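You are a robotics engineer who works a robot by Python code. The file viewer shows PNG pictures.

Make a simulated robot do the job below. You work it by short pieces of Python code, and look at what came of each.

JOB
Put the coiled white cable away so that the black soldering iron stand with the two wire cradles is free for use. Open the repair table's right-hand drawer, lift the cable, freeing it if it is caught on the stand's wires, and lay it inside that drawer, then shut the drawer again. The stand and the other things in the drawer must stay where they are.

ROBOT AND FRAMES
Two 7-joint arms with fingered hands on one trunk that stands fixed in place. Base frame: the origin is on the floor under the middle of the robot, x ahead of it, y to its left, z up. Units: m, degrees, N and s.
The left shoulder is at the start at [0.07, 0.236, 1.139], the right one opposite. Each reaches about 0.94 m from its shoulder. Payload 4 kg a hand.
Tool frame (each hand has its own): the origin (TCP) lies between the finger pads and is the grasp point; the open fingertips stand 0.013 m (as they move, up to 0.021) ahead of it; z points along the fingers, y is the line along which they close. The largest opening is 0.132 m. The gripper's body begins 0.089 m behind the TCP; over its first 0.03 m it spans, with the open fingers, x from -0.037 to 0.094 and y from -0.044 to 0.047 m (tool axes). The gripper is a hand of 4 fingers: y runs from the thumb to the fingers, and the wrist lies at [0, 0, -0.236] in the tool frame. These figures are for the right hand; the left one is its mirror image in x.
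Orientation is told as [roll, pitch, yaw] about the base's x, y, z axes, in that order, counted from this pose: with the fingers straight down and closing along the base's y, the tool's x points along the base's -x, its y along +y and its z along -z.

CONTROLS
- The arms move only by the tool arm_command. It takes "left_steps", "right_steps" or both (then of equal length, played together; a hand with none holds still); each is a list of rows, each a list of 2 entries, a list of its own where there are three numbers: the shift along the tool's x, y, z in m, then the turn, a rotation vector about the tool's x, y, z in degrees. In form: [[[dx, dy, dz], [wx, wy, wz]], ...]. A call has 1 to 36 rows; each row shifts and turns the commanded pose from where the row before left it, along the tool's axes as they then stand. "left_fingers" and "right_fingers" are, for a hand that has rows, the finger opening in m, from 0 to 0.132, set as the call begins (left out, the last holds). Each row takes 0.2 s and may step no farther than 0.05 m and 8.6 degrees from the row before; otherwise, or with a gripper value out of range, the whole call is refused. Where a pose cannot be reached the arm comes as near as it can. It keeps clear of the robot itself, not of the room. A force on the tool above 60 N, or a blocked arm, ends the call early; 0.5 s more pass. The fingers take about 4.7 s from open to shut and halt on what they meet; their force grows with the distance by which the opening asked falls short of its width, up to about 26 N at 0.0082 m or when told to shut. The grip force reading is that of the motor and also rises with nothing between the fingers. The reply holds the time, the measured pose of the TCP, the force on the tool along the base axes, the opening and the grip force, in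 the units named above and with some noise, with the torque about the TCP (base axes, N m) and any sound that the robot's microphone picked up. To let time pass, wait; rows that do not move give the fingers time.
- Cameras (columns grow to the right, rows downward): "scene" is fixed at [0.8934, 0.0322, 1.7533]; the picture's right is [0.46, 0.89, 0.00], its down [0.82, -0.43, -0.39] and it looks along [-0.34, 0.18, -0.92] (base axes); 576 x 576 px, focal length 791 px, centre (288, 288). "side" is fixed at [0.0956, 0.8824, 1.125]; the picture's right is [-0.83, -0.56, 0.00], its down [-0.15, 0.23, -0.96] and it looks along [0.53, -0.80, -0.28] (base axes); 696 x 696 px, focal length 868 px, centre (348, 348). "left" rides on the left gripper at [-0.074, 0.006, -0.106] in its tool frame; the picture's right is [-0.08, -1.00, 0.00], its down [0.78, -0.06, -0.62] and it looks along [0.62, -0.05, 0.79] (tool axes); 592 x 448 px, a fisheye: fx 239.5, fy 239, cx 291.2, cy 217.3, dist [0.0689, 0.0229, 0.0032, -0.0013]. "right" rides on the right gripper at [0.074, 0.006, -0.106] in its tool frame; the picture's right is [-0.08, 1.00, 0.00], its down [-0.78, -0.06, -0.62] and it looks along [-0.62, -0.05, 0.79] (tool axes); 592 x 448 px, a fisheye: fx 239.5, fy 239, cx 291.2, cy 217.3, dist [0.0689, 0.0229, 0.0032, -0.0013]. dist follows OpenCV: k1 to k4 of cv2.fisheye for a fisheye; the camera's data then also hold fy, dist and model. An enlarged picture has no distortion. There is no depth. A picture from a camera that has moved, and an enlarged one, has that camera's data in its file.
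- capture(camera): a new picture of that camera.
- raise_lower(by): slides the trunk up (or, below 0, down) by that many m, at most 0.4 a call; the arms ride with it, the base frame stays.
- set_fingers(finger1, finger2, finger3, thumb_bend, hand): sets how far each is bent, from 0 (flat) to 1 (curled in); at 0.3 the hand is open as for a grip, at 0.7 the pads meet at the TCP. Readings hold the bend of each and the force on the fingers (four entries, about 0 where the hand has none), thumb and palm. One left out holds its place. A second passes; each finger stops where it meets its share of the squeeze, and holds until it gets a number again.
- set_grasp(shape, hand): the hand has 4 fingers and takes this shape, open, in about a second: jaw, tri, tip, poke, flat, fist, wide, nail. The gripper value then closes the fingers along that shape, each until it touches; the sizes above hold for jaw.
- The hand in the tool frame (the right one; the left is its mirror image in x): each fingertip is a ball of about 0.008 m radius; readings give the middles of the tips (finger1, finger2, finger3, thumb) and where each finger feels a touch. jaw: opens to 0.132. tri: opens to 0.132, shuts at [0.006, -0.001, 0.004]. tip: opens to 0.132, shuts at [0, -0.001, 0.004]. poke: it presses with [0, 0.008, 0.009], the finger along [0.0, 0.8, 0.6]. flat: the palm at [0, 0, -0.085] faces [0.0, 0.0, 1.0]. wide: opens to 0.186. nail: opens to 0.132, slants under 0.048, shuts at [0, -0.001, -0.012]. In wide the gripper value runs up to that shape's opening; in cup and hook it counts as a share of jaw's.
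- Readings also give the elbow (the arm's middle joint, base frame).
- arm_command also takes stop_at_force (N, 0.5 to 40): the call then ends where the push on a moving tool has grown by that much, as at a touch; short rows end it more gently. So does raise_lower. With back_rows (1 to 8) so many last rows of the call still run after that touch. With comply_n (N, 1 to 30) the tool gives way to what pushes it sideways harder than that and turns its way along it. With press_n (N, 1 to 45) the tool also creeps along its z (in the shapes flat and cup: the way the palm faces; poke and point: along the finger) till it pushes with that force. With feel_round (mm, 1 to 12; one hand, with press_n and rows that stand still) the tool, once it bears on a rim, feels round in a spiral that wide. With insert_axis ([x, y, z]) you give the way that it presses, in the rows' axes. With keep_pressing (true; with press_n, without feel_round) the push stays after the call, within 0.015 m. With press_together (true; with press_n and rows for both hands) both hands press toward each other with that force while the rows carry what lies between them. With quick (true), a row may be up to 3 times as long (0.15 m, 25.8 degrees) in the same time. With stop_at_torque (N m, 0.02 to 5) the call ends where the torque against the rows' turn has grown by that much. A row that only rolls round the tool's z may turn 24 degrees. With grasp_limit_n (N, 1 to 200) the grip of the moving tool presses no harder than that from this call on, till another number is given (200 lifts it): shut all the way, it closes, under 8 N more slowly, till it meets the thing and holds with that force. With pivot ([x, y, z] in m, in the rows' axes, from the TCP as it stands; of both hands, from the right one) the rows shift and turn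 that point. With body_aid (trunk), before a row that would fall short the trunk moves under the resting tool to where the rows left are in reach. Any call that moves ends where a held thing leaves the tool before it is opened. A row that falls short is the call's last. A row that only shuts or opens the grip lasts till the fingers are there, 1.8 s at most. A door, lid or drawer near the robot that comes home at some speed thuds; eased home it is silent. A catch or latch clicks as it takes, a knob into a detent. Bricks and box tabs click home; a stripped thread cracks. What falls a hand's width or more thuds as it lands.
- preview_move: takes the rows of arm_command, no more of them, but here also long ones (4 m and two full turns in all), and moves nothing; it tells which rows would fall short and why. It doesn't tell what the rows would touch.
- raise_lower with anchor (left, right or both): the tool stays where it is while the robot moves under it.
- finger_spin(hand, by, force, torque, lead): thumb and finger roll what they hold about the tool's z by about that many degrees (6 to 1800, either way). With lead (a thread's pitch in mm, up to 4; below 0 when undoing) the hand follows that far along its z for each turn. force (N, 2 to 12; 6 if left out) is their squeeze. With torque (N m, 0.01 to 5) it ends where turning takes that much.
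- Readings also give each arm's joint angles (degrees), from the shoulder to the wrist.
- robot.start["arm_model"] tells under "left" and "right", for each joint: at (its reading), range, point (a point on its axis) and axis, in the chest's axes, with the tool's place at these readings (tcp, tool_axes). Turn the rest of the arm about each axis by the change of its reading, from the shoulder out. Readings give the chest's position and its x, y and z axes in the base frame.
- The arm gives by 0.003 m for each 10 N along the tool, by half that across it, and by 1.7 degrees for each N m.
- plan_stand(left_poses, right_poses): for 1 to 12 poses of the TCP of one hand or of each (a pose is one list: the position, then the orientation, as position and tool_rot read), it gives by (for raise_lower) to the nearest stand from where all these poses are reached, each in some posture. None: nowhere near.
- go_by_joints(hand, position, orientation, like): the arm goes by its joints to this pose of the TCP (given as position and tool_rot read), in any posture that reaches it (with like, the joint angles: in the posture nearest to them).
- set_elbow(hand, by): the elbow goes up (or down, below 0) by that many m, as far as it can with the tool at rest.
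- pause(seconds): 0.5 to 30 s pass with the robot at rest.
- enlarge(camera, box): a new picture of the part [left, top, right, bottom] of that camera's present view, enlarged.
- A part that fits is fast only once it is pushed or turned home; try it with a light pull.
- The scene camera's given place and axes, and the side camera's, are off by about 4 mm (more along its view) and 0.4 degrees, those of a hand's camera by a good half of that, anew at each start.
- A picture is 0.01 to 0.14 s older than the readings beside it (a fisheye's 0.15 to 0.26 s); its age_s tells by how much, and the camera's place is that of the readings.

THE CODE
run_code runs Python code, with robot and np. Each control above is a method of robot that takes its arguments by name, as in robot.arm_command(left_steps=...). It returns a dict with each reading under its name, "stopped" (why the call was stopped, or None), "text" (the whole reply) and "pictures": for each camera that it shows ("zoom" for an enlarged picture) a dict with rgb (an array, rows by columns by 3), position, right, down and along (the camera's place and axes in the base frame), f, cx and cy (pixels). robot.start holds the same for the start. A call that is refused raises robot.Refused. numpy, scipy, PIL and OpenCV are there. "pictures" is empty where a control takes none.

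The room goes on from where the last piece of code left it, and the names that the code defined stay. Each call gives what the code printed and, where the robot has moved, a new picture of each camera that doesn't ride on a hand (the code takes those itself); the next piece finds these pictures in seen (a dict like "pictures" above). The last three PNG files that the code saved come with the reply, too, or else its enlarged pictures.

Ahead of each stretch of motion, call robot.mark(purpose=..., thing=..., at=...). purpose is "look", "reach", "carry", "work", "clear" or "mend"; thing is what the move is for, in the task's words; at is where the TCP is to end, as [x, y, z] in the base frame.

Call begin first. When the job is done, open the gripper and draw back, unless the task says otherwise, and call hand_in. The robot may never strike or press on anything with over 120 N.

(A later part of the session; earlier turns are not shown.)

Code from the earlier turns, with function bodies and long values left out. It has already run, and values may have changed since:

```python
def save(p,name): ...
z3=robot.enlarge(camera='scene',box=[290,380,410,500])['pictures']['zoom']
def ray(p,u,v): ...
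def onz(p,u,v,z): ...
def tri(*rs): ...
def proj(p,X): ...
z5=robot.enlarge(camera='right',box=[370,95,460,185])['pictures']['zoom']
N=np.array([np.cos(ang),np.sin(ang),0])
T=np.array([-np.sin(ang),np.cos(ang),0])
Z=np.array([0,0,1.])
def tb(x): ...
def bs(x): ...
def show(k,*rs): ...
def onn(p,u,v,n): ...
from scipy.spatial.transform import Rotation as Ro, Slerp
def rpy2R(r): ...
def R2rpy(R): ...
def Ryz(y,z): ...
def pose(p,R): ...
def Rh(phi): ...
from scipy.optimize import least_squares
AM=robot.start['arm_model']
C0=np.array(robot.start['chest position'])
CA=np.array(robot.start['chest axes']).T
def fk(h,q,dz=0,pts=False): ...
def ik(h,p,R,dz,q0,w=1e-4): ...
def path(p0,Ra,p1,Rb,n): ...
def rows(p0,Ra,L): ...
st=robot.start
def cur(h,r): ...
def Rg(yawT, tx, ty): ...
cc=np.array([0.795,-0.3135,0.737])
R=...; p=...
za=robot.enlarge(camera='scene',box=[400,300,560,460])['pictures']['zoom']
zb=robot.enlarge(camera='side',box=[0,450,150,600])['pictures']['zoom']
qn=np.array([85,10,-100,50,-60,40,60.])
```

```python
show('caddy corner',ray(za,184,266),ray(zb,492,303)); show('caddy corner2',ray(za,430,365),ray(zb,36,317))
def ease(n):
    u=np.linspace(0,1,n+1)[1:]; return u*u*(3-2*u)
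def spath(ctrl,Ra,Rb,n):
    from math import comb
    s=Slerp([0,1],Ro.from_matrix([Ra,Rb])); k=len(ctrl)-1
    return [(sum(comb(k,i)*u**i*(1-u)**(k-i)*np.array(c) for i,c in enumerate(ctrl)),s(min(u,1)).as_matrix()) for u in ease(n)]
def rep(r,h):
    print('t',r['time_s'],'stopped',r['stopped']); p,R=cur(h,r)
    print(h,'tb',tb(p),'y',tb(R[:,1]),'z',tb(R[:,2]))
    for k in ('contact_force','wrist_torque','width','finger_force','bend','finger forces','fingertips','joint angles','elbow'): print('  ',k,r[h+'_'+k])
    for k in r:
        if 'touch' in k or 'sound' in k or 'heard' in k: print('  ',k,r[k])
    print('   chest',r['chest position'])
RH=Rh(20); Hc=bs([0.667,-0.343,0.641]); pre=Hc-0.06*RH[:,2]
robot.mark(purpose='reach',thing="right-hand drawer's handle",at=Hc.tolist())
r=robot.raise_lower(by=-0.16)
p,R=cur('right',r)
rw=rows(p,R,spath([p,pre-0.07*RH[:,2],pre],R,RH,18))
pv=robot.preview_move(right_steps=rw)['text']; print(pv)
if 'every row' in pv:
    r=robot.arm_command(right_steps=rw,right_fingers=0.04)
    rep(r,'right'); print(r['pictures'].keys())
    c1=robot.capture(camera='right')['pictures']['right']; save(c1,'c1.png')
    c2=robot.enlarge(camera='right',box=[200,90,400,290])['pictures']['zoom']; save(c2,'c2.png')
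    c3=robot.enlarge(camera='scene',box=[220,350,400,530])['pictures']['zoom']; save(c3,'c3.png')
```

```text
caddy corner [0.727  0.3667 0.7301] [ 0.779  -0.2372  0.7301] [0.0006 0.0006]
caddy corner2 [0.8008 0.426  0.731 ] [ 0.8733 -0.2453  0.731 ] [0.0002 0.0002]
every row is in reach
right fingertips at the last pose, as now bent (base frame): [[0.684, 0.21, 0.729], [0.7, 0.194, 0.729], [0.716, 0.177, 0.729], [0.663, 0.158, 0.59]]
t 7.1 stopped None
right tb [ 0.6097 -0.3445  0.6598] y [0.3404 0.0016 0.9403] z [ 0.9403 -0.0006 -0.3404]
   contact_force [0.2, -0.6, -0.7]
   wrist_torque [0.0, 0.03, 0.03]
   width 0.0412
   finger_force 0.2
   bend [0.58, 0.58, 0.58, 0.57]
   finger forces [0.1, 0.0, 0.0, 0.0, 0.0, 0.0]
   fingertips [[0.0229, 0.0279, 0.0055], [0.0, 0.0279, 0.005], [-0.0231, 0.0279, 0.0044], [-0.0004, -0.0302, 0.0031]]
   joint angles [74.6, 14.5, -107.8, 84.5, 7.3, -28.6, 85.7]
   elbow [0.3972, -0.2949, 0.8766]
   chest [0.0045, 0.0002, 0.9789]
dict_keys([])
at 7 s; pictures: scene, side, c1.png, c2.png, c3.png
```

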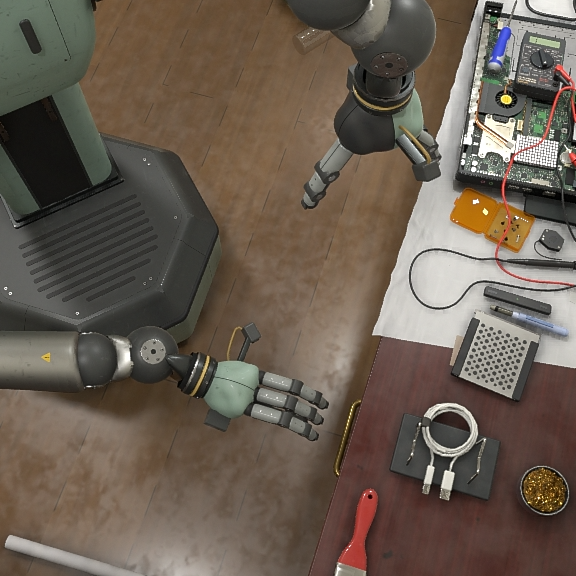

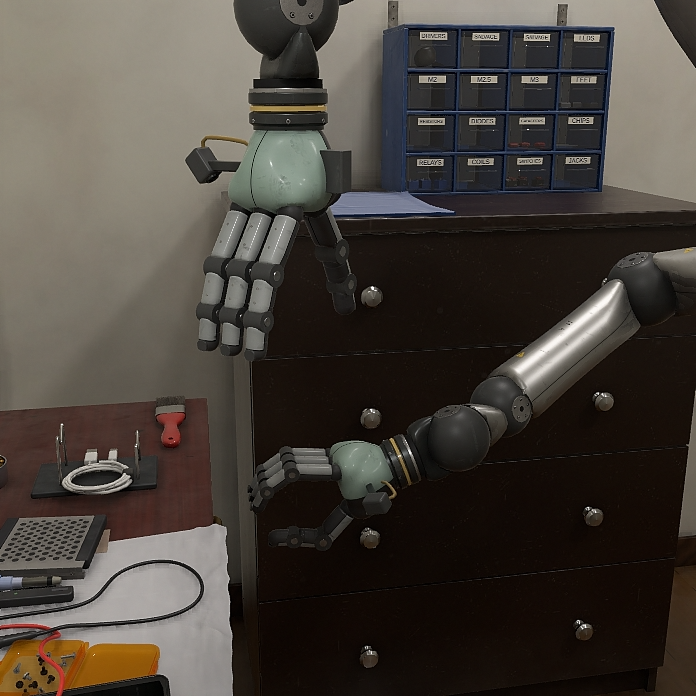

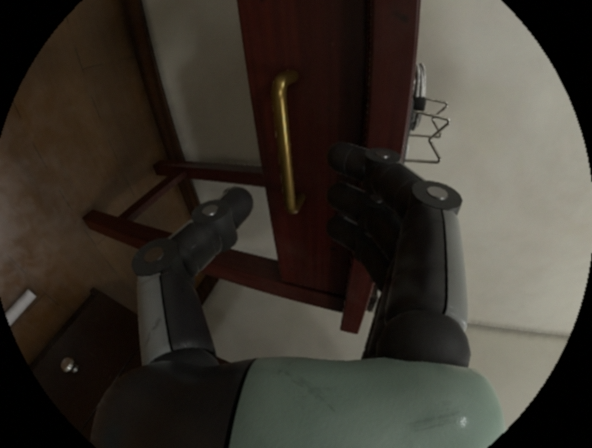

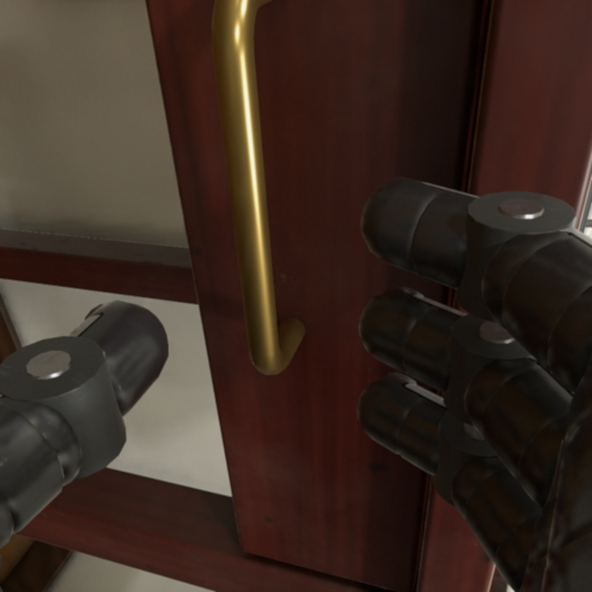

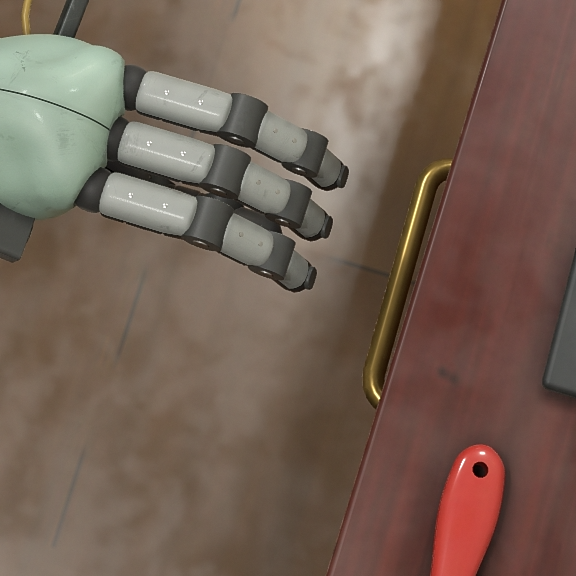

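```python
c4=robot.enlarge(camera='right',box=[210,55,380,225])['pictures']['zoom']; save(c4,'c4.png')
c5=robot.enlarge(camera='side',box=[235,420,385,570])['pictures']['zoom']; save(c5,'c5.png')
c6=robot.enlarge(camera='right',box=[370,50,490,170])['pictures']['zoom']; save(c6,'c6.png')
p,R=cur('right',r)
def ontool(c,u,v,x,p,R):
    o,d=ray(c,u,v); o=R.T@(o-p); d=R.T@d; return o+d*(x-o[0])/d[0]
print('f1 dip',ontool(c1,383,156,.034,p,R),'pip',ontool(c1,437,193,.035,p,R),'tip',ontool(c1,341,158,.023,p,R))
print('th dip',ontool(c1,211,209,.011,p,R),'pip',ontool(c1,153,255,.012,p,R),'tip',ontool(c1,239,201,.0,p,R))
show('cornerL',ray(z3,309,120),ray(c1,279,85))
show('cornerR',ray(z3,225,430),ray(c2,267,358))
show('footL',ray(z5,372,256),ray(c1,294,77))
show('footR',ray(z5,146,437),ray(c2,292,331))
for uv in [(238,0),(280,284),(345,297),(368,0)]: print(uv,tb(onn(c1,*uv,0.695)))
for uv in [(375,0),(340,329),(358,333),(420,0)]: print(uv,tb(onn(c1,*uv,0.676)))
```

```text
f1 dip [ 0.034   0.0409 -0.019 ] pip [ 0.035   0.049  -0.0492] tip [0.023  0.0278 0.0046]
th dip [ 0.011  -0.0372 -0.016 ] pip [ 0.012  -0.0544 -0.0469] tip [ 0.     -0.0293  0.006 ]
cornerL [0.6851 0.2502 0.6345] [ 0.6682 -0.2924  0.6345] [0.0015 0.0015]
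cornerR [0.7551 0.1797 0.6353] [ 0.67   -0.3918  0.6353] [0.002 0.002]
footL [0.7032 0.2731 0.636 ] [ 0.6971 -0.2883  0.636 ] [0.0007 0.0007]
footR [0.7797 0.1929 0.6351] [ 0.697  -0.3992  0.6351] [0.0014 0.0014]
(238, 0) [ 0.695  -0.2261  0.5972]
(280, 284) [ 0.695  -0.5565  0.5947]
(345, 297) [ 0.695  -0.5504  0.6899]
(368, 0) [ 0.695  -0.2377  0.6902]
(375, 0) [ 0.676  -0.2411  0.6954]
(340, 329) [ 0.676  -0.6099  0.6919]
(358, 333) [ 0.676  -0.6094  0.7191]
(420, 0) [ 0.676  -0.2406  0.7204]
at 7 s; pictures: c4.png, c5.png, c6.png
```

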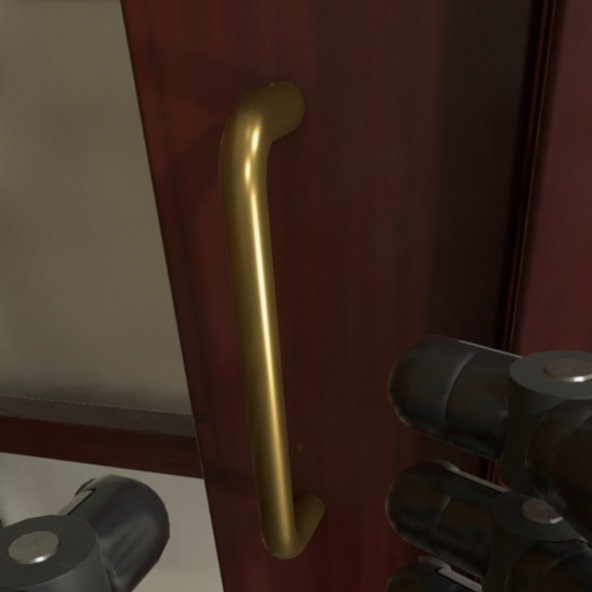

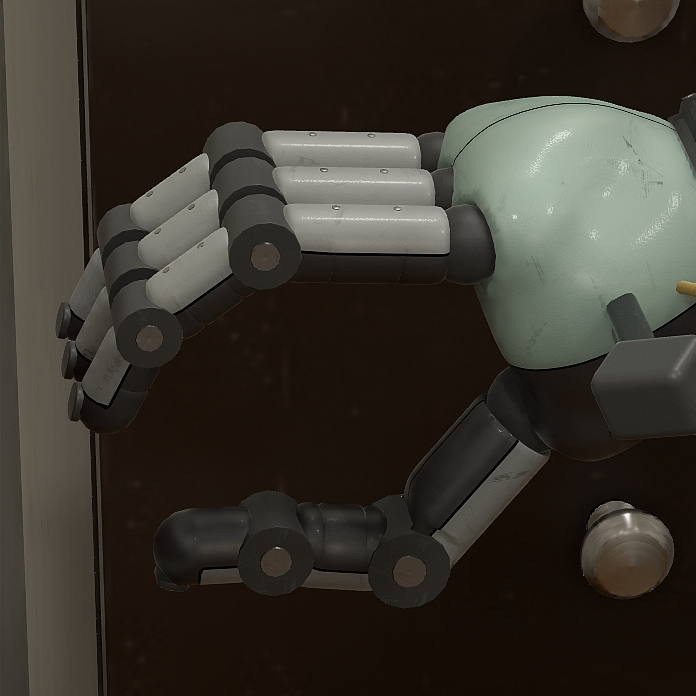

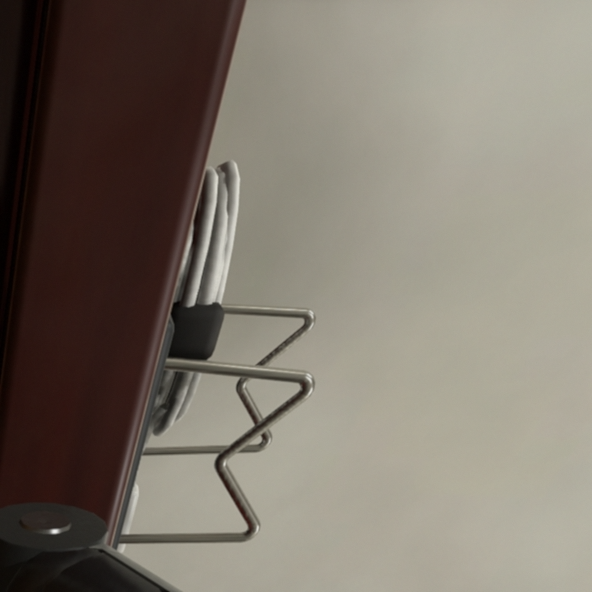

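```python
Hc=bs([0.669,-0.343,0.635])
robot.mark(purpose='reach',thing="right-hand drawer's handle",at=Hc.tolist())
p,R=cur('right',r)
rw=rows(p,R,spath([p,Hc-0.03*RH[:,2],Hc],R,RH,6))
r=robot.arm_command(right_steps=rw,right_fingers=0.028)
rep(r,'right')
ZR=[[0,0,0],[0,0,0]]
if r['stopped'] is None and np.linalg.norm(r['right_contact_force'])<4:
    r=robot.arm_command(right_steps=[ZR],right_fingers=0.0)
    rep(r,'right')
c1=robot.capture(camera='right')['pictures']['right']; save(c1,'c1.png')
c2=robot.enlarge(camera='right',box=[200,90,400,290])['pictures']['zoom']; save(c2,'c2.png')
```

```text
t 8.7 stopped None
right tb [ 0.6693 -0.3414  0.6373] y [0.3404 0.0006 0.9403] z [ 0.9403  0.0016 -0.3404]
   contact_force [-0.2, 0.2, -0.1]
   wrist_torque [0.01, 0.01, -0.01]
   width 0.0281
   finger_force 0.0
   bend [0.61, 0.61, 0.61, 0.61]
   finger forces [0.1, 0.1, 0.0, 0.1, 0.0, 0.1]
   fingertips [[0.0221, 0.0221, 0.0054], [0.0003, 0.0224, 0.0058], [-0.023, 0.0225, 0.005], [-0.0002, -0.0243, 0.0024]]
   joint angles [71.1, 4.0, -105.9, 65.8, 5.8, -20.8, 85.9]
   elbow [0.4001, -0.229, 0.8605]
   chest [0.0046, 0.0005, 0.9789]
t 10.6 stopped None
right tb [ 0.6714 -0.3433  0.6309] y [0.3486 0.0006 0.9373] z [ 0.9373  0.0016 -0.3486]
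   contact_force [0.5, 1.5, -8.0]
   wrist_torque [0.07, -0.08, 0.02]
   width 0.0014
   finger_force 26.7
   bend [0.75, 0.71, 0.74, 0.7]
   finger forces [2.0, 0.0, 3.2, 0.0, 21.5, 0.0]
   fingertips [[0.0227, -0.0015, 0.0007], [0.0002, 0.0051, 0.0044], [-0.0231, -0.0013, 0.0025], [0.0007, -0.0061, 0.0]]
   joint angles [70.8, 3.9, -106.1, 65.4, 6.1, -20.7, 85.8]
   elbow [0.3983, -0.2278, 0.8576]
   right_touch [[0.0231, 0.0019, -0.0098], None, [-0.0225, 0.002, -0.0071], [0.0003, -0.0035, -0.0066]]
   chest [0.0055, 0.0014, 0.9778]
at 11 s; pictures: scene, side, c1.png, c2.png
```

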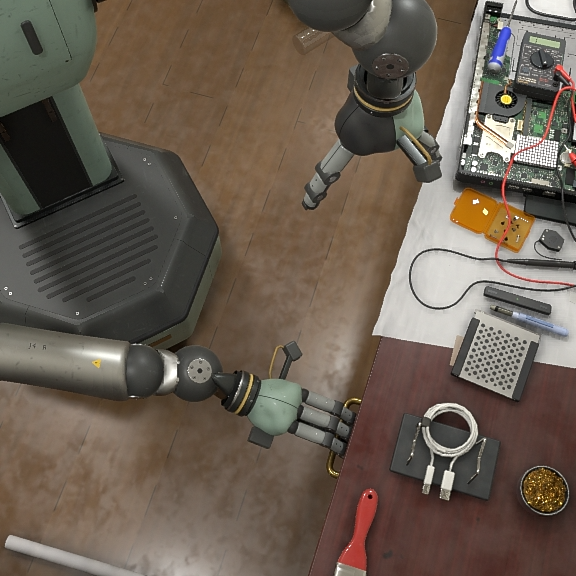

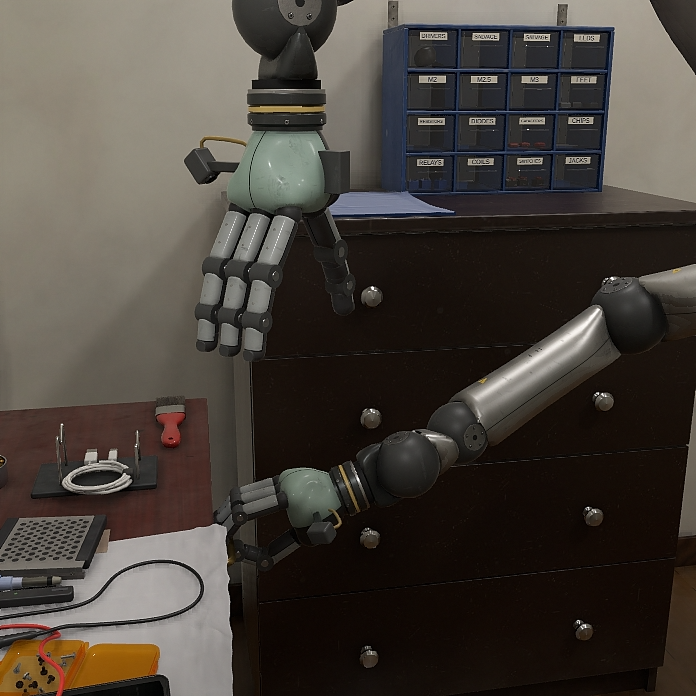

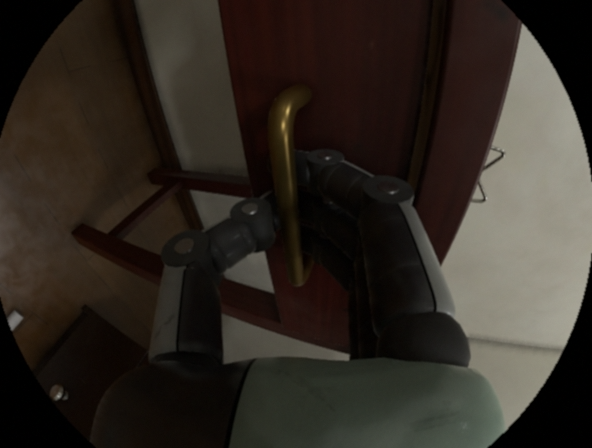

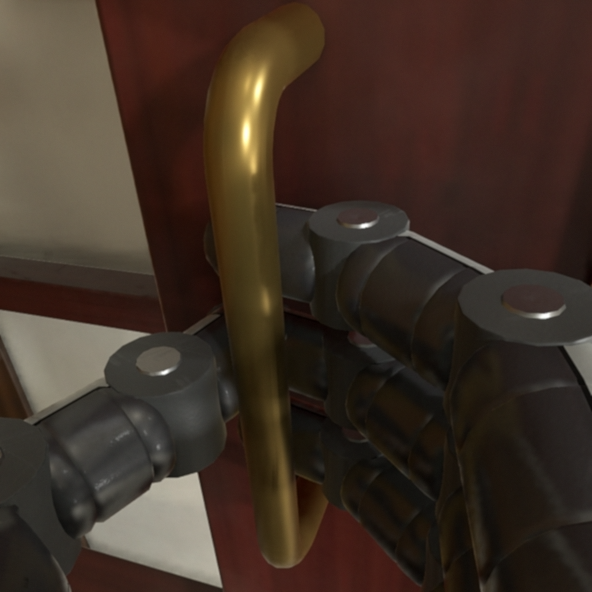

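```python
p,R=cur('right',r); Hshut=p.copy()
goal=p-0.19*N-0.001*Z
robot.mark(purpose='work',thing="right-hand drawer",at=goal.tolist())
rw=rows(p,R,path(p,R,goal,R,12))
r=robot.arm_command(right_steps=rw,comply_n=12,stop_at_force=25)
rep(r,'right')
c1=robot.capture(camera='right')['pictures']['right']; save(c1,'c1.png')
d1=robot.enlarge(camera='scene',box=[130,250,430,550])['pictures']['zoom']; save(d1,'d1.png')
d2=robot.enlarge(camera='side',box=[190,420,450,680])['pictures']['zoom']; save(d2,'d2.png')
```

```text
t 18.6 stopped None
right tb [ 0.4819 -0.3461  0.6323] y [0.3387 0.0027 0.9409] z [ 0.9409 -0.0028 -0.3387]
   contact_force [5.1, -2.1, -8.2]
   wrist_torque [0.09, -0.13, 0.09]
   width 0.0
   finger_force 26.3
   bend [0.75, 0.71, 0.74, 0.7]
   finger forces [2.3, 0.0, 3.6, 0.0, 23.5, 0.1]
   fingertips [[0.0235, -0.0035, 0.0013], [-0.0003, 0.0065, 0.005], [-0.0228, -0.0021, 0.0022], [0.0001, -0.0064, 0.001]]
   joint angles [67.7, 31.6, -111.2, 106.5, 20.8, -33.5, 69.3]
   elbow [0.3557, -0.3917, 0.852]
   right_touch [[0.0228, 0.0009, -0.0095], None, [-0.0228, 0.0009, -0.0077], [0.0004, -0.0043, -0.0052]]
   chest [0.0052, 0.0002, 0.9792]
at 19 s; pictures: scene, side, c1.png, d1.png, d2.png
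```

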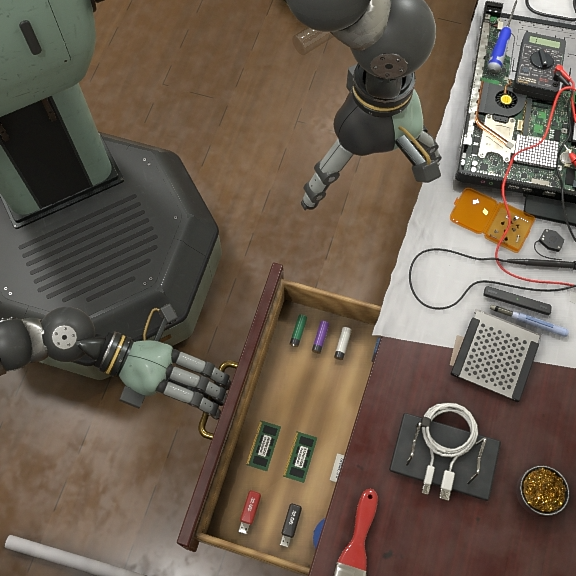

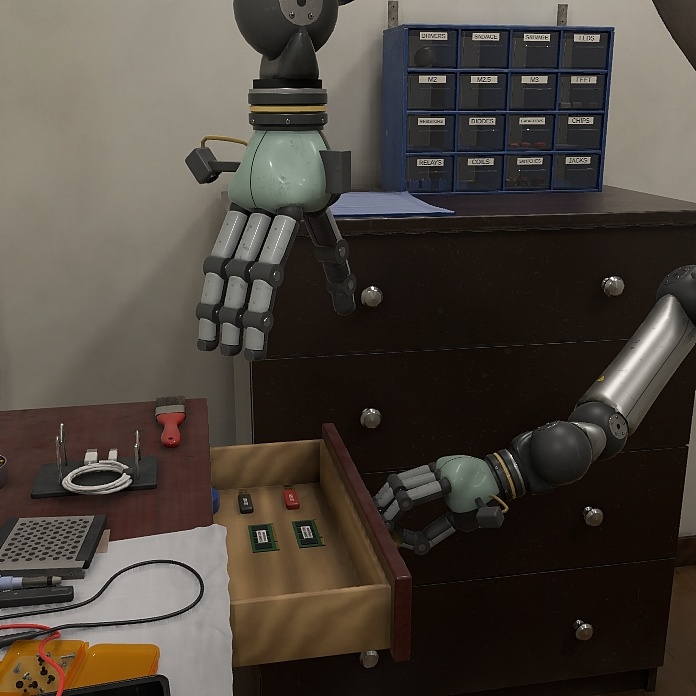

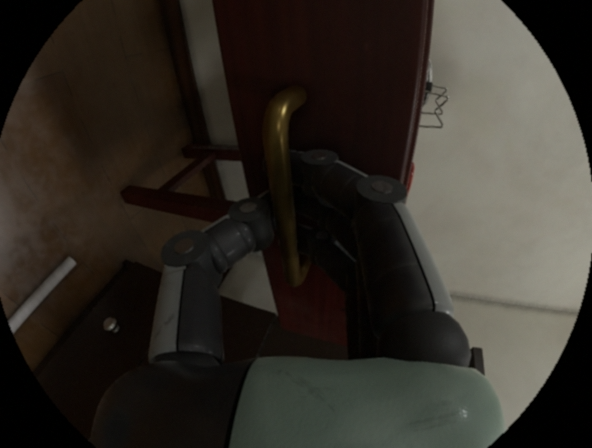

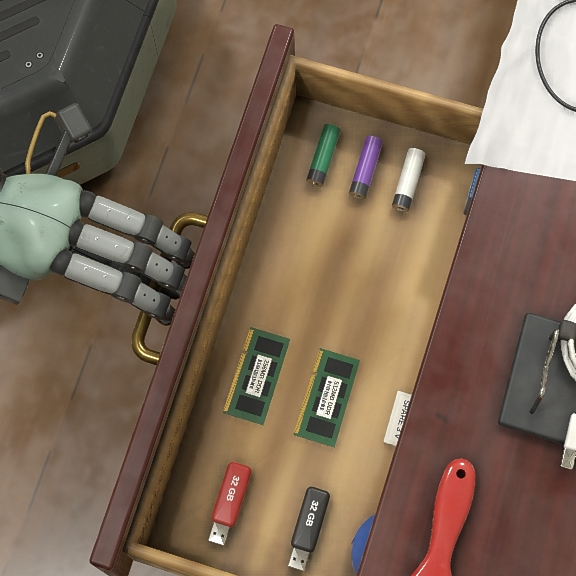

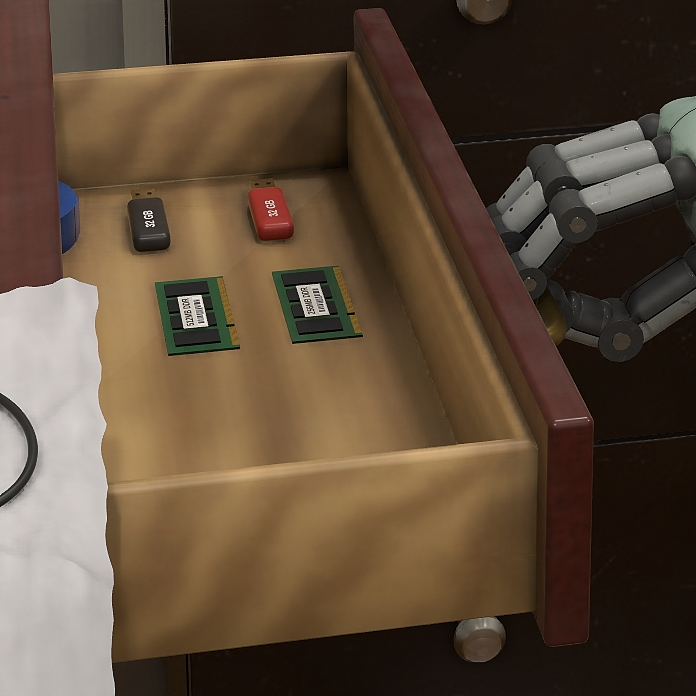

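```python
show('ram1 a',ray(d1,289,338),ray(d2,292,344))
show('ram1 b',ray(d1,263,424),ray(d2,272,271))
show('ram2 a',ray(d1,359,359),ray(d2,168,355))
show('ram2 b',ray(d1,334,447),ray(d2,155,282))
show('front top L out',ray(d1,274,25),ray(d2,591,419))
show('front top L in',ray(d1,293,29),ray(d2,550,421))
show('front top R out',ray(d1,90,563),ray(d2,383,9))
show('inner corner L',ray(d1,296,69),ray(d2,512,440))
for k,uv,z in [('bat g',(314,185),.617),('bat p',(357,198),.617),('bat w',(400,211),.617),('bat w top',(417,150),.617),('blue',(467,212),.612),('spare',(398,391),.615),('ram1',(251,328),.61),('cloth',(468,162),.722)]: print(k,tb(onz(d1,*uv,z)))
p,R=cur('right',r)
print('f1 dip',ontool(c1,319,157,.034,p,R),'pip',ontool(c1,384,188,.035,p,R))
print('th dip',ontool(c1,246,209,.011,p,R),'pip',ontool(c1,183,247,.012,p,R))
e1=robot.enlarge(camera='scene',box=[402,396,498,504])['pictures']['zoom']; save(e1,'e1.png')
e2=robot.enlarge(camera='side',box=[40,410,156,526])['pictures']['zoom']; save(e2,'e2.png')
cl=robot.capture(camera='left')['pictures']['left']; save(cl,'cl.png')
rep(r,'left')
```

```text
ram1 a [0.6593 0.1428 0.6114] [ 0.5753 -0.3522  0.6114] [0.0005 0.0005]
ram1 b [0.7074 0.0955 0.6131] [ 0.5774 -0.4197  0.6131] [0.0002 0.0002]
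ram2 a [0.698  0.1821 0.6122] [ 0.6305 -0.3506  0.6122] [0.0004 0.0004]
ram2 b [0.7465 0.1343 0.6128] [ 0.6325 -0.4187  0.6128] [0.0002 0.0002]
front top L out [0.4539 0.2373 0.6884] [ 0.4922 -0.142   0.6884] [0.0007 0.0007]
front top L in [0.4643 0.2485 0.6897] [ 0.5073 -0.1411  0.6897] [0.0007 0.0007]
front top R out [ 0.7473 -0.0535  0.6889] [ 0.5033 -0.555   0.6889] [0.0009 0.0009]
inner corner L [0.4867 0.2386 0.6695] [ 0.5167 -0.1637  0.6695] [0. 0.]
bat g [ 0.5546 -0.2321  0.617 ]
bat p [ 0.5899 -0.2314  0.617 ]
bat w [ 0.625  -0.2308  0.617 ]
bat w top [ 0.6228 -0.1782  0.617 ]
blue [ 0.6748 -0.2132  0.612 ]
spare [ 0.6652 -0.3647  0.615 ]
ram1 [ 0.5448 -0.3539  0.61  ]
cloth [ 0.6643 -0.2136  0.722 ]
f1 dip [ 0.034   0.0136 -0.0187] pip [ 0.035   0.0309 -0.0456]
th dip [ 0.011  -0.0197 -0.0184] pip [ 0.012  -0.0419 -0.0426]
t 18.6 stopped None
left tb [ 0.6051 -0.1111  0.9538] y [ 0.6896  0.7242 -0.0017] z [ 0.0001 -0.0025 -1.    ]
   contact_force [0.3, -0.8, -0.7]
   wrist_torque [0.0, 0.02, 0.01]
   width 0.1318
   finger_force 0.1
   bend [0.3, 0.3, 0.3, 0.3]
   finger forces [0.1, 0.1, 0.0, 0.1, 0.1, 0.1]
   fingertips [[-0.023, 0.0736, 0.005], [-0.0001, 0.0741, 0.0051], [0.0229, 0.0735, 0.0052], [0.0004, -0.0763, 0.004]]
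   joint angles [-25.1, 146.2, 36.0, 91.3, -83.7, 48.6, -145.0]
   elbow [0.2207, 0.4141, 1.236]
   right_touch [[0.0228, 0.0009, -0.0095], None, [-0.0228, 0.0009, -0.0077], [0.0004, -0.0043, -0.0052]]
   chest [0.0052, 0.0002, 0.9792]
at 19 s; pictures: e1.png, e2.png, cl.png
```

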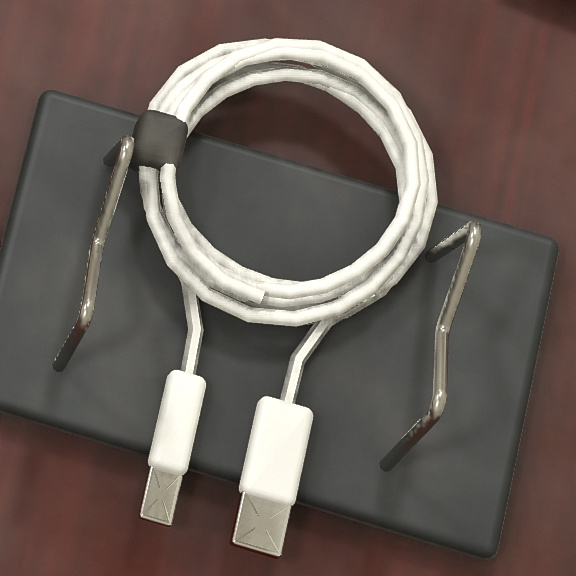

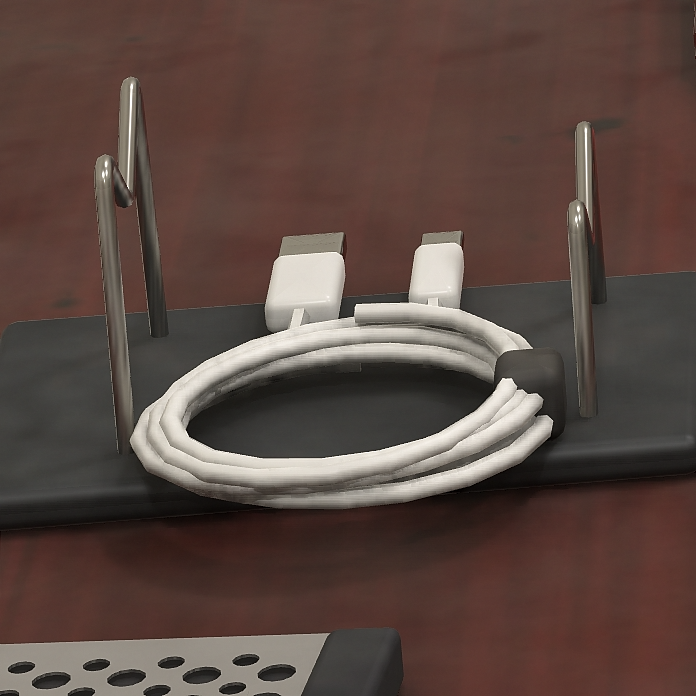

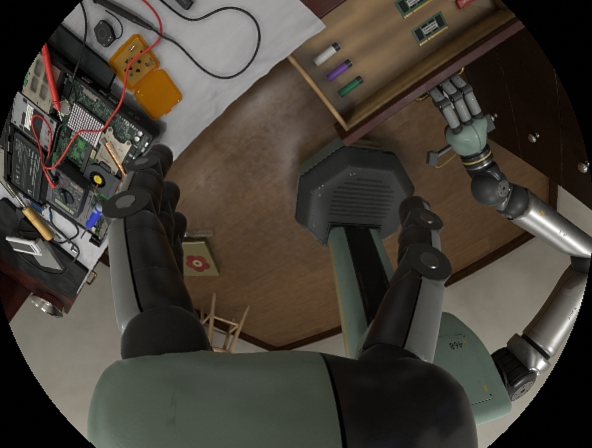

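```python
p,R=cur('right',r)
dirn=tb(p)-tb(Hshut); print(dirn/np.linalg.norm(dirn))
ND=bs([1,0.022,0]); ND/=np.linalg.norm(ND)
goal=p-0.05*ND-0.0007*Z-0.0005*T
robot.mark(purpose='work',thing="right-hand drawer",at=goal.tolist())
r=robot.arm_command(right_steps=rows(p,R,path(p,R,goal,R,5)),comply_n=12,stop_at_force=15)
rep(r,'right')
d1=robot.enlarge(camera='scene',box=[130,250,430,550])['pictures']['zoom']; save(d1,'d1.png')
dz=r['chest position'][2]-C0[2]
for yaw,tx,ty in [(0,5,5),(0,10,5),(0,12,6),(0,10,10),(0,15,5),(10,12,5),(10,15,5),(15,15,3)]:
    a=np.radians(yaw); g=bs(cc+0.029*np.array([-np.sin(a),np.cos(a),0])+[0,0,.005]); G=Rg(yaw,tx,ty)
    for up in (0,0.08,0.14):
        q,e1_,e2_=ik('left',g+up*Z,G,dz,np.array([110,30,-120,60,-60,10,-90.]),w=1e-5)
        print((yaw,tx,ty),up,np.round(q),round(e1_,4),round(e2_,1),tb(fk('left',q,dz,True)[2][3]))
```

```text
[-0.9999 -0.0149  0.0074]
t 21.0 stopped stopped in row 5 (right hand): the force on the tool changed by as much as was asked; the commanded pose now lies on the row's line, as far along as the tool got
right tb [ 0.4519 -0.3465  0.6312] y [0.3338 0.0038 0.9426] z [ 0.9426 -0.005  -0.3338]
   contact_force [2.7, 4.8, -6.0]
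   wrist_torque [0.08, -0.12, 0.03]
   width 0.0
   finger_force 26.0
   bend [0.75, 0.71, 0.74, 0.71]
   finger forces [3.0, 0.0, 4.1, 0.0, 23.9, 0.0]
   fingertips [[0.0235, -0.0035, 0.0013], [-0.0003, 0.0065, 0.005], [-0.0228, -0.0021, 0.0022], [0.0001, -0.0064, 0.001]]
   joint angles [65.9, 35.8, -111.9, 111.1, 24.3, -33.3, 64.9]
   elbow [0.3364, -0.4149, 0.8477]
   right_touch [[0.0224, 0.0011, -0.0093], None, [-0.0231, 0.0026, -0.0071], [-0.0003, -0.0027, -0.0048]]
   chest [0.0045, 0.0006, 0.9792]
(0, 5, 5) 0 [ 102.   10. -147.   22.  -62.   52. -111.] 0.0016 3.0 [ 0.4926 -0.0816  1.0252]
(0, 5, 5) 0.08 [ 110.   11. -147.   25.  -67.   53. -115.] 0.0029 5.6 [ 0.4869 -0.0738  1.0709]
(0, 5, 5) 0.14 [ 115.   11. -147.   26.  -70.   53. -116.] 0.0044 8.5 [ 0.4799 -0.0661  1.1026]
(0, 10, 5) 0 [ 103.   13. -147.   26.  -57.   53. -108.] 0.0 0.0 [ 0.5012 -0.0671  1.0334]
(0, 10, 5) 0.08 [ 110.   12. -147.   25.  -65.   56. -113.] 0.0012 2.4 [ 0.4923 -0.0661  1.071 ]
(0, 10, 5) 0.14 [ 115.   12. -147.   26.  -68.   56. -115.] 0.0027 5.3 [ 0.4852 -0.058   1.1029]
(0, 12, 6) 0 [ 103.   16. -135.   26.  -64.   43. -115.] 0.0 0.0 [ 0.5076 -0.0572  1.033 ]
(0, 12, 6) 0.08 [ 110.   12. -147.   25.  -64.   56. -113.] 0.0002 0.5 [ 0.4934 -0.0645  1.0708]
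(0, 12, 6) 0.14 [ 115.   13. -147.   26.  -67.   57. -114.] 0.0017 3.4 [ 0.4864 -0.0564  1.1028]
(0, 10, 10) 0 [ 104.   18. -128.   33.  -67.   31. -114.] 0.0 0.0 [ 0.513  -0.0445  1.0431]
(0, 10, 10) 0.08 [ 111.   13. -142.   28.  -68.   47. -114.] 0.0 0.0 [ 0.4919 -0.0634  1.0775]
(0, 10, 10) 0.14 [ 115.   11. -147.   25.  -70.   53. -115.] 0.001 2.0 [ 0.4802 -0.0658  1.1022]
(0, 15, 5) 0 [ 103.   20. -129.   31.  -63.   40. -115.] 0.0 0.0 [ 0.5182 -0.0366  1.0382]
(0, 15, 5) 0.08 [ 112.   16. -144.   31.  -60.   54. -109.] 0.0 0.0 [ 0.5024 -0.0435  1.0825]
(0, 15, 5) 0.14 [ 115.   14. -147.   26.  -65.   59. -113.] 0.0011 2.2 [ 0.4905 -0.0501  1.1023]
(10, 12, 5) 0 [ 103.   17. -130.   29.  -67.   38. -106.] 0.0 0.0 [ 0.5092 -0.0532  1.0373]
(10, 12, 5) 0.08 [ 111.   13. -147.   29.  -64.   54. -101.] 0.0 0.0 [ 0.4924 -0.0613  1.0797]
(10, 12, 5) 0.14 [ 116.   12. -147.   26.  -69.   56. -105.] 0.0014 2.8 [ 0.483  -0.0605  1.1041]
(10, 15, 5) 0 [ 106.   23. -127.   40.  -63.   32. -101.] 0.0 0.0 [ 0.5245 -0.0185  1.05  ]
(10, 15, 5) 0.08 [ 110.   16. -131.   27.  -72.   42. -109.] 0.0 0.0 [ 0.5017 -0.0489  1.0753]
(10, 15, 5) 0.14 [ 116.   13. -147.   26.  -67.   57. -104.] 0.0003 0.6 [ 0.4857 -0.0566  1.104 ]
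(15, 15, 3) 0 [ 105.   22. -126.   38.  -65.   32.  -98.] 0.0 0.0 [ 0.5229 -0.0237  1.0467]
(15, 15, 3) 0.08 [ 110.   16. -134.   28.  -71.   45. -103.] 0.0 0.0 [ 0.5005 -0.05    1.077 ]
(15, 15, 3) 0.14 [ 116.   13. -147.   27.  -67.   58.  -99.] 0.0005 0.9 [ 0.4856 -0.0562  1.1047]
at 21 s; pictures: scene, side, d1.png
```

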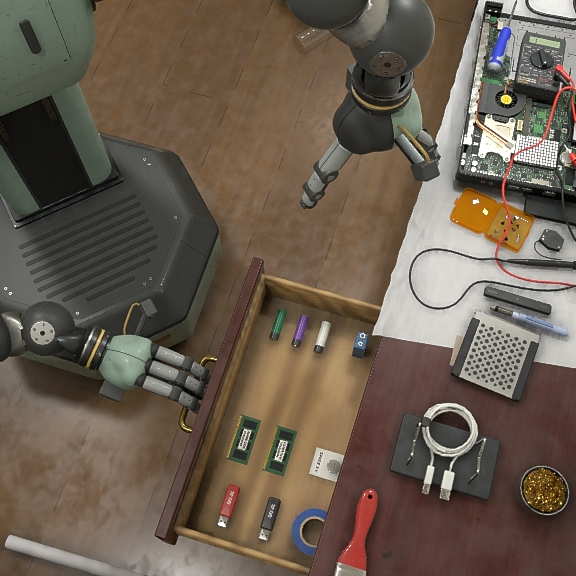

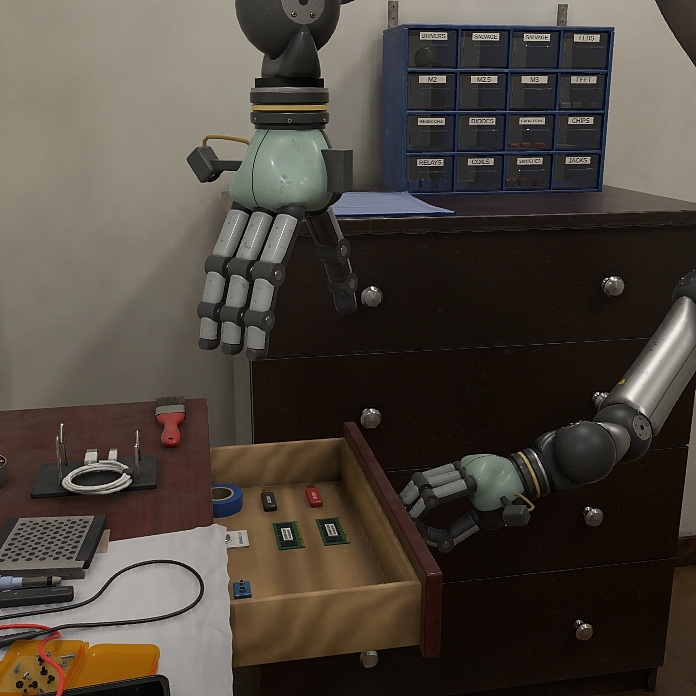

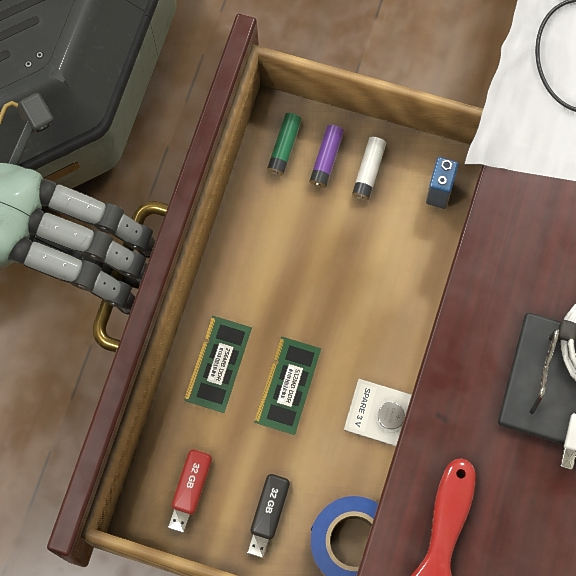

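```python
yaw,tx,ty=10,13,6
a=np.radians(yaw); G=Rg(yaw,tx,ty); g=bs(cc+0.029*np.array([-np.sin(a),np.cos(a),0])+[0,0,.005])
preL=g+bs([-0.05,0.04,0.14])
q,ea,eb=ik('left',preL,G,dz,np.array([115,30,-125,60,-65,30,-100.]),w=1e-5); print(np.round(q),ea,eb)
robot.mark(purpose='reach',thing='coiled white cable',at=g.tolist())
try:
    r=robot.go_by_joints(hand='left',position=preL.tolist(),orientation=R2rpy(G).tolist(),like=q.tolist())
    print(r['text'][:400])
    rep(r,'left');rep(r,'right')
    cl=robot.capture(camera='left')['pictures']['left']; save(cl,'cl.png')
except robot.Refused as e: print('refused',e)
```

```text
[ 123.   30. -121.   56.  -80.   28. -101.] 7.475799362183373e-07 9.524691437531363e-05
time_s: 28.4
left_position: [0.703, 0.335, 0.8821]
left_tool_rot: [-13.3, -5.8, 54.9]
left_contact_force: [-0.7, 0.4, 0.4]
left_wrist_torque: [0.0, 0.01, 0.0]
left_width: 0.1319
left_finger_force: 0.1
left_shape: jaw
left_bend: [0.3, 0.3, 0.3, 0.3]
left_finger forces: [0.0, 0.0, 0.0, 0.0, 0.1, 0.0]
left_fingertips: [[-0.023, 0.0736, 0.005], [-0.0001, 0.0741, 0.0051], [0.0229, 0.0735, 0.0052], [0.0
t 28.4 stopped None
left tb [ 0.7397 -0.2435  0.8821] y [-0.1662  0.9592 -0.2289] z [ 0.1412 -0.2066 -0.9682]
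   contact_force [-0.7, 0.4, 0.4]
   wrist_torque [0.0, 0.01, 0.0]
   width 0.1319
   finger_force 0.1
   bend [0.3, 0.3, 0.3, 0.3]
   finger forces [0.0, 0.0, 0.0, 0.0, 0.1, 0.0]
   fingertips [[-0.023, 0.0736, 0.005], [-0.0001, 0.0741, 0.0051], [0.0229, 0.0735, 0.0052], [0.0004, -0.0763, 0.004]]
   joint angles [125.0, 30.5, -124.1, 59.5, -77.4, 29.5, -98.4]
   elbow [0.3343, 0.3884, 1.1453]
   right_touch [[0.023, 0.001, -0.0084], None, [-0.0229, 0.0017, -0.008], [0.0, -0.0024, -0.0041]]
   chest [0.005, -0.0002, 0.9798]
t 28.4 stopped None
right tb [ 0.452  -0.3464  0.6311] y [0.3338 0.0038 0.9426] z [ 0.9426 -0.005  -0.3338]
   contact_force [2.5, 3.6, -5.6]
   wrist_torque [0.07, -0.11, 0.03]
   width 0.0
   finger_force 26.1
   bend [0.75, 0.71, 0.74, 0.71]
   finger forces [3.1, 0.0, 4.2, 0.1, 23.3, 0.0]
   fingertips [[0.0235, -0.0035, 0.0013], [-0.0003, 0.0065, 0.005], [-0.0228, -0.0021, 0.0022], [0.0001, -0.0064, 0.001]]
   joint angles [65.9, 35.9, -111.9, 111.3, 24.4, -33.4, 64.7]
   elbow [0.3401, -0.4132, 0.845]
   right_touch [[0.023, 0.001, -0.0084], None, [-0.0229, 0.0017, -0.008], [0.0, -0.0024, -0.0041]]
   chest [0.005, -0.0002, 0.9798]
at 28 s; pictures: scene, side, cl.png
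```

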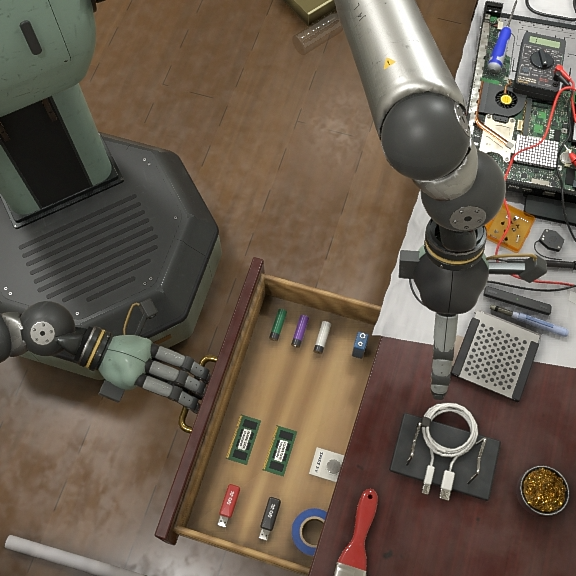

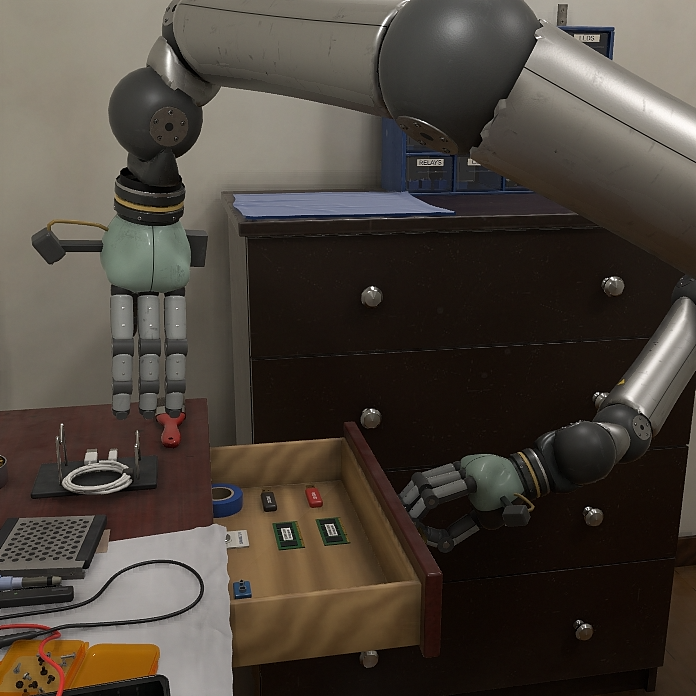

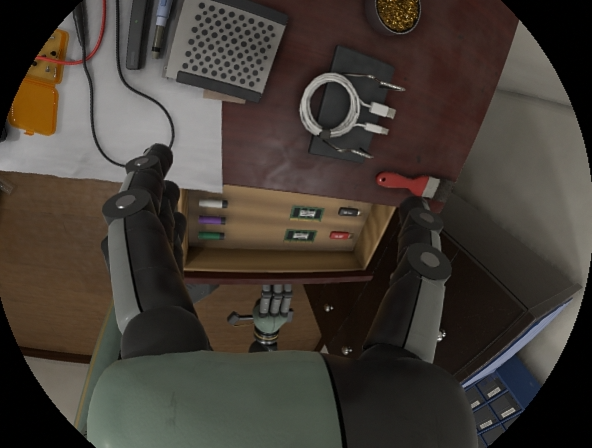

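```python
k0=robot.enlarge(camera='left',box=[285,45,415,175])['pictures']['zoom']; save(k0,'k0.png')
p,R=cur('left',r)
pre2=g-0.04*G[:,2]
rw=rows(p,R,spath([p,pre2-0.04*G[:,2],pre2],R,G,16))
pv=robot.preview_move(left_steps=rw)['text']; print(pv)
if 'every row' in pv:
    r=robot.arm_command(left_steps=rw,left_fingers=0.03)
    rep(r,'left')
    cl=robot.capture(camera='left')['pictures']['left']
    k1=robot.enlarge(camera='left',box=[220,70,450,280])['pictures']['zoom']; save(k1,'k1.png')
    k2=robot.enlarge(camera='side',box=[20,380,180,540])['pictures']['zoom']; save(k2,'k2.png')
```

```text
every row is in reach
left fingertips at the last pose, as now bent (base frame): [[0.715, 0.402, 0.762], [0.702, 0.384, 0.759], [0.689, 0.365, 0.757], [0.82, 0.297, 0.793]]
t 31.9 stopped None
left tb [ 0.7848 -0.2784  0.7809] y [-0.1686  0.9599 -0.2238] z [ 0.1406 -0.2013 -0.9694]
   contact_force [-0.6, 0.0, 0.0]
   wrist_torque [0.02, -0.01, -0.01]
   width 0.0289
   finger_force 0.1
   bend [0.61, 0.61, 0.61, 0.61]
   finger forces [0.0, 0.0, 0.0, 0.0, 0.0, 0.0]
   fingertips [[-0.0235, 0.0234, 0.0052], [0.0001, 0.0232, 0.0048], [0.023, 0.0229, 0.0039], [-0.0001, -0.024, 0.0037]]
   joint angles [110.9, 23.0, -127.9, 42.6, -67.8, 32.1, -101.4]
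   elbow [0.3846, 0.3467, 1.0778]
   right_touch [[0.023, 0.0013, -0.0086], None, [-0.023, 0.0017, -0.008], [-0.0006, -0.0034, -0.0035]]
   chest [0.0054, -0.0004, 0.9798]
at 32 s; pictures: scene, side, k0.png, k1.png, k2.png
```

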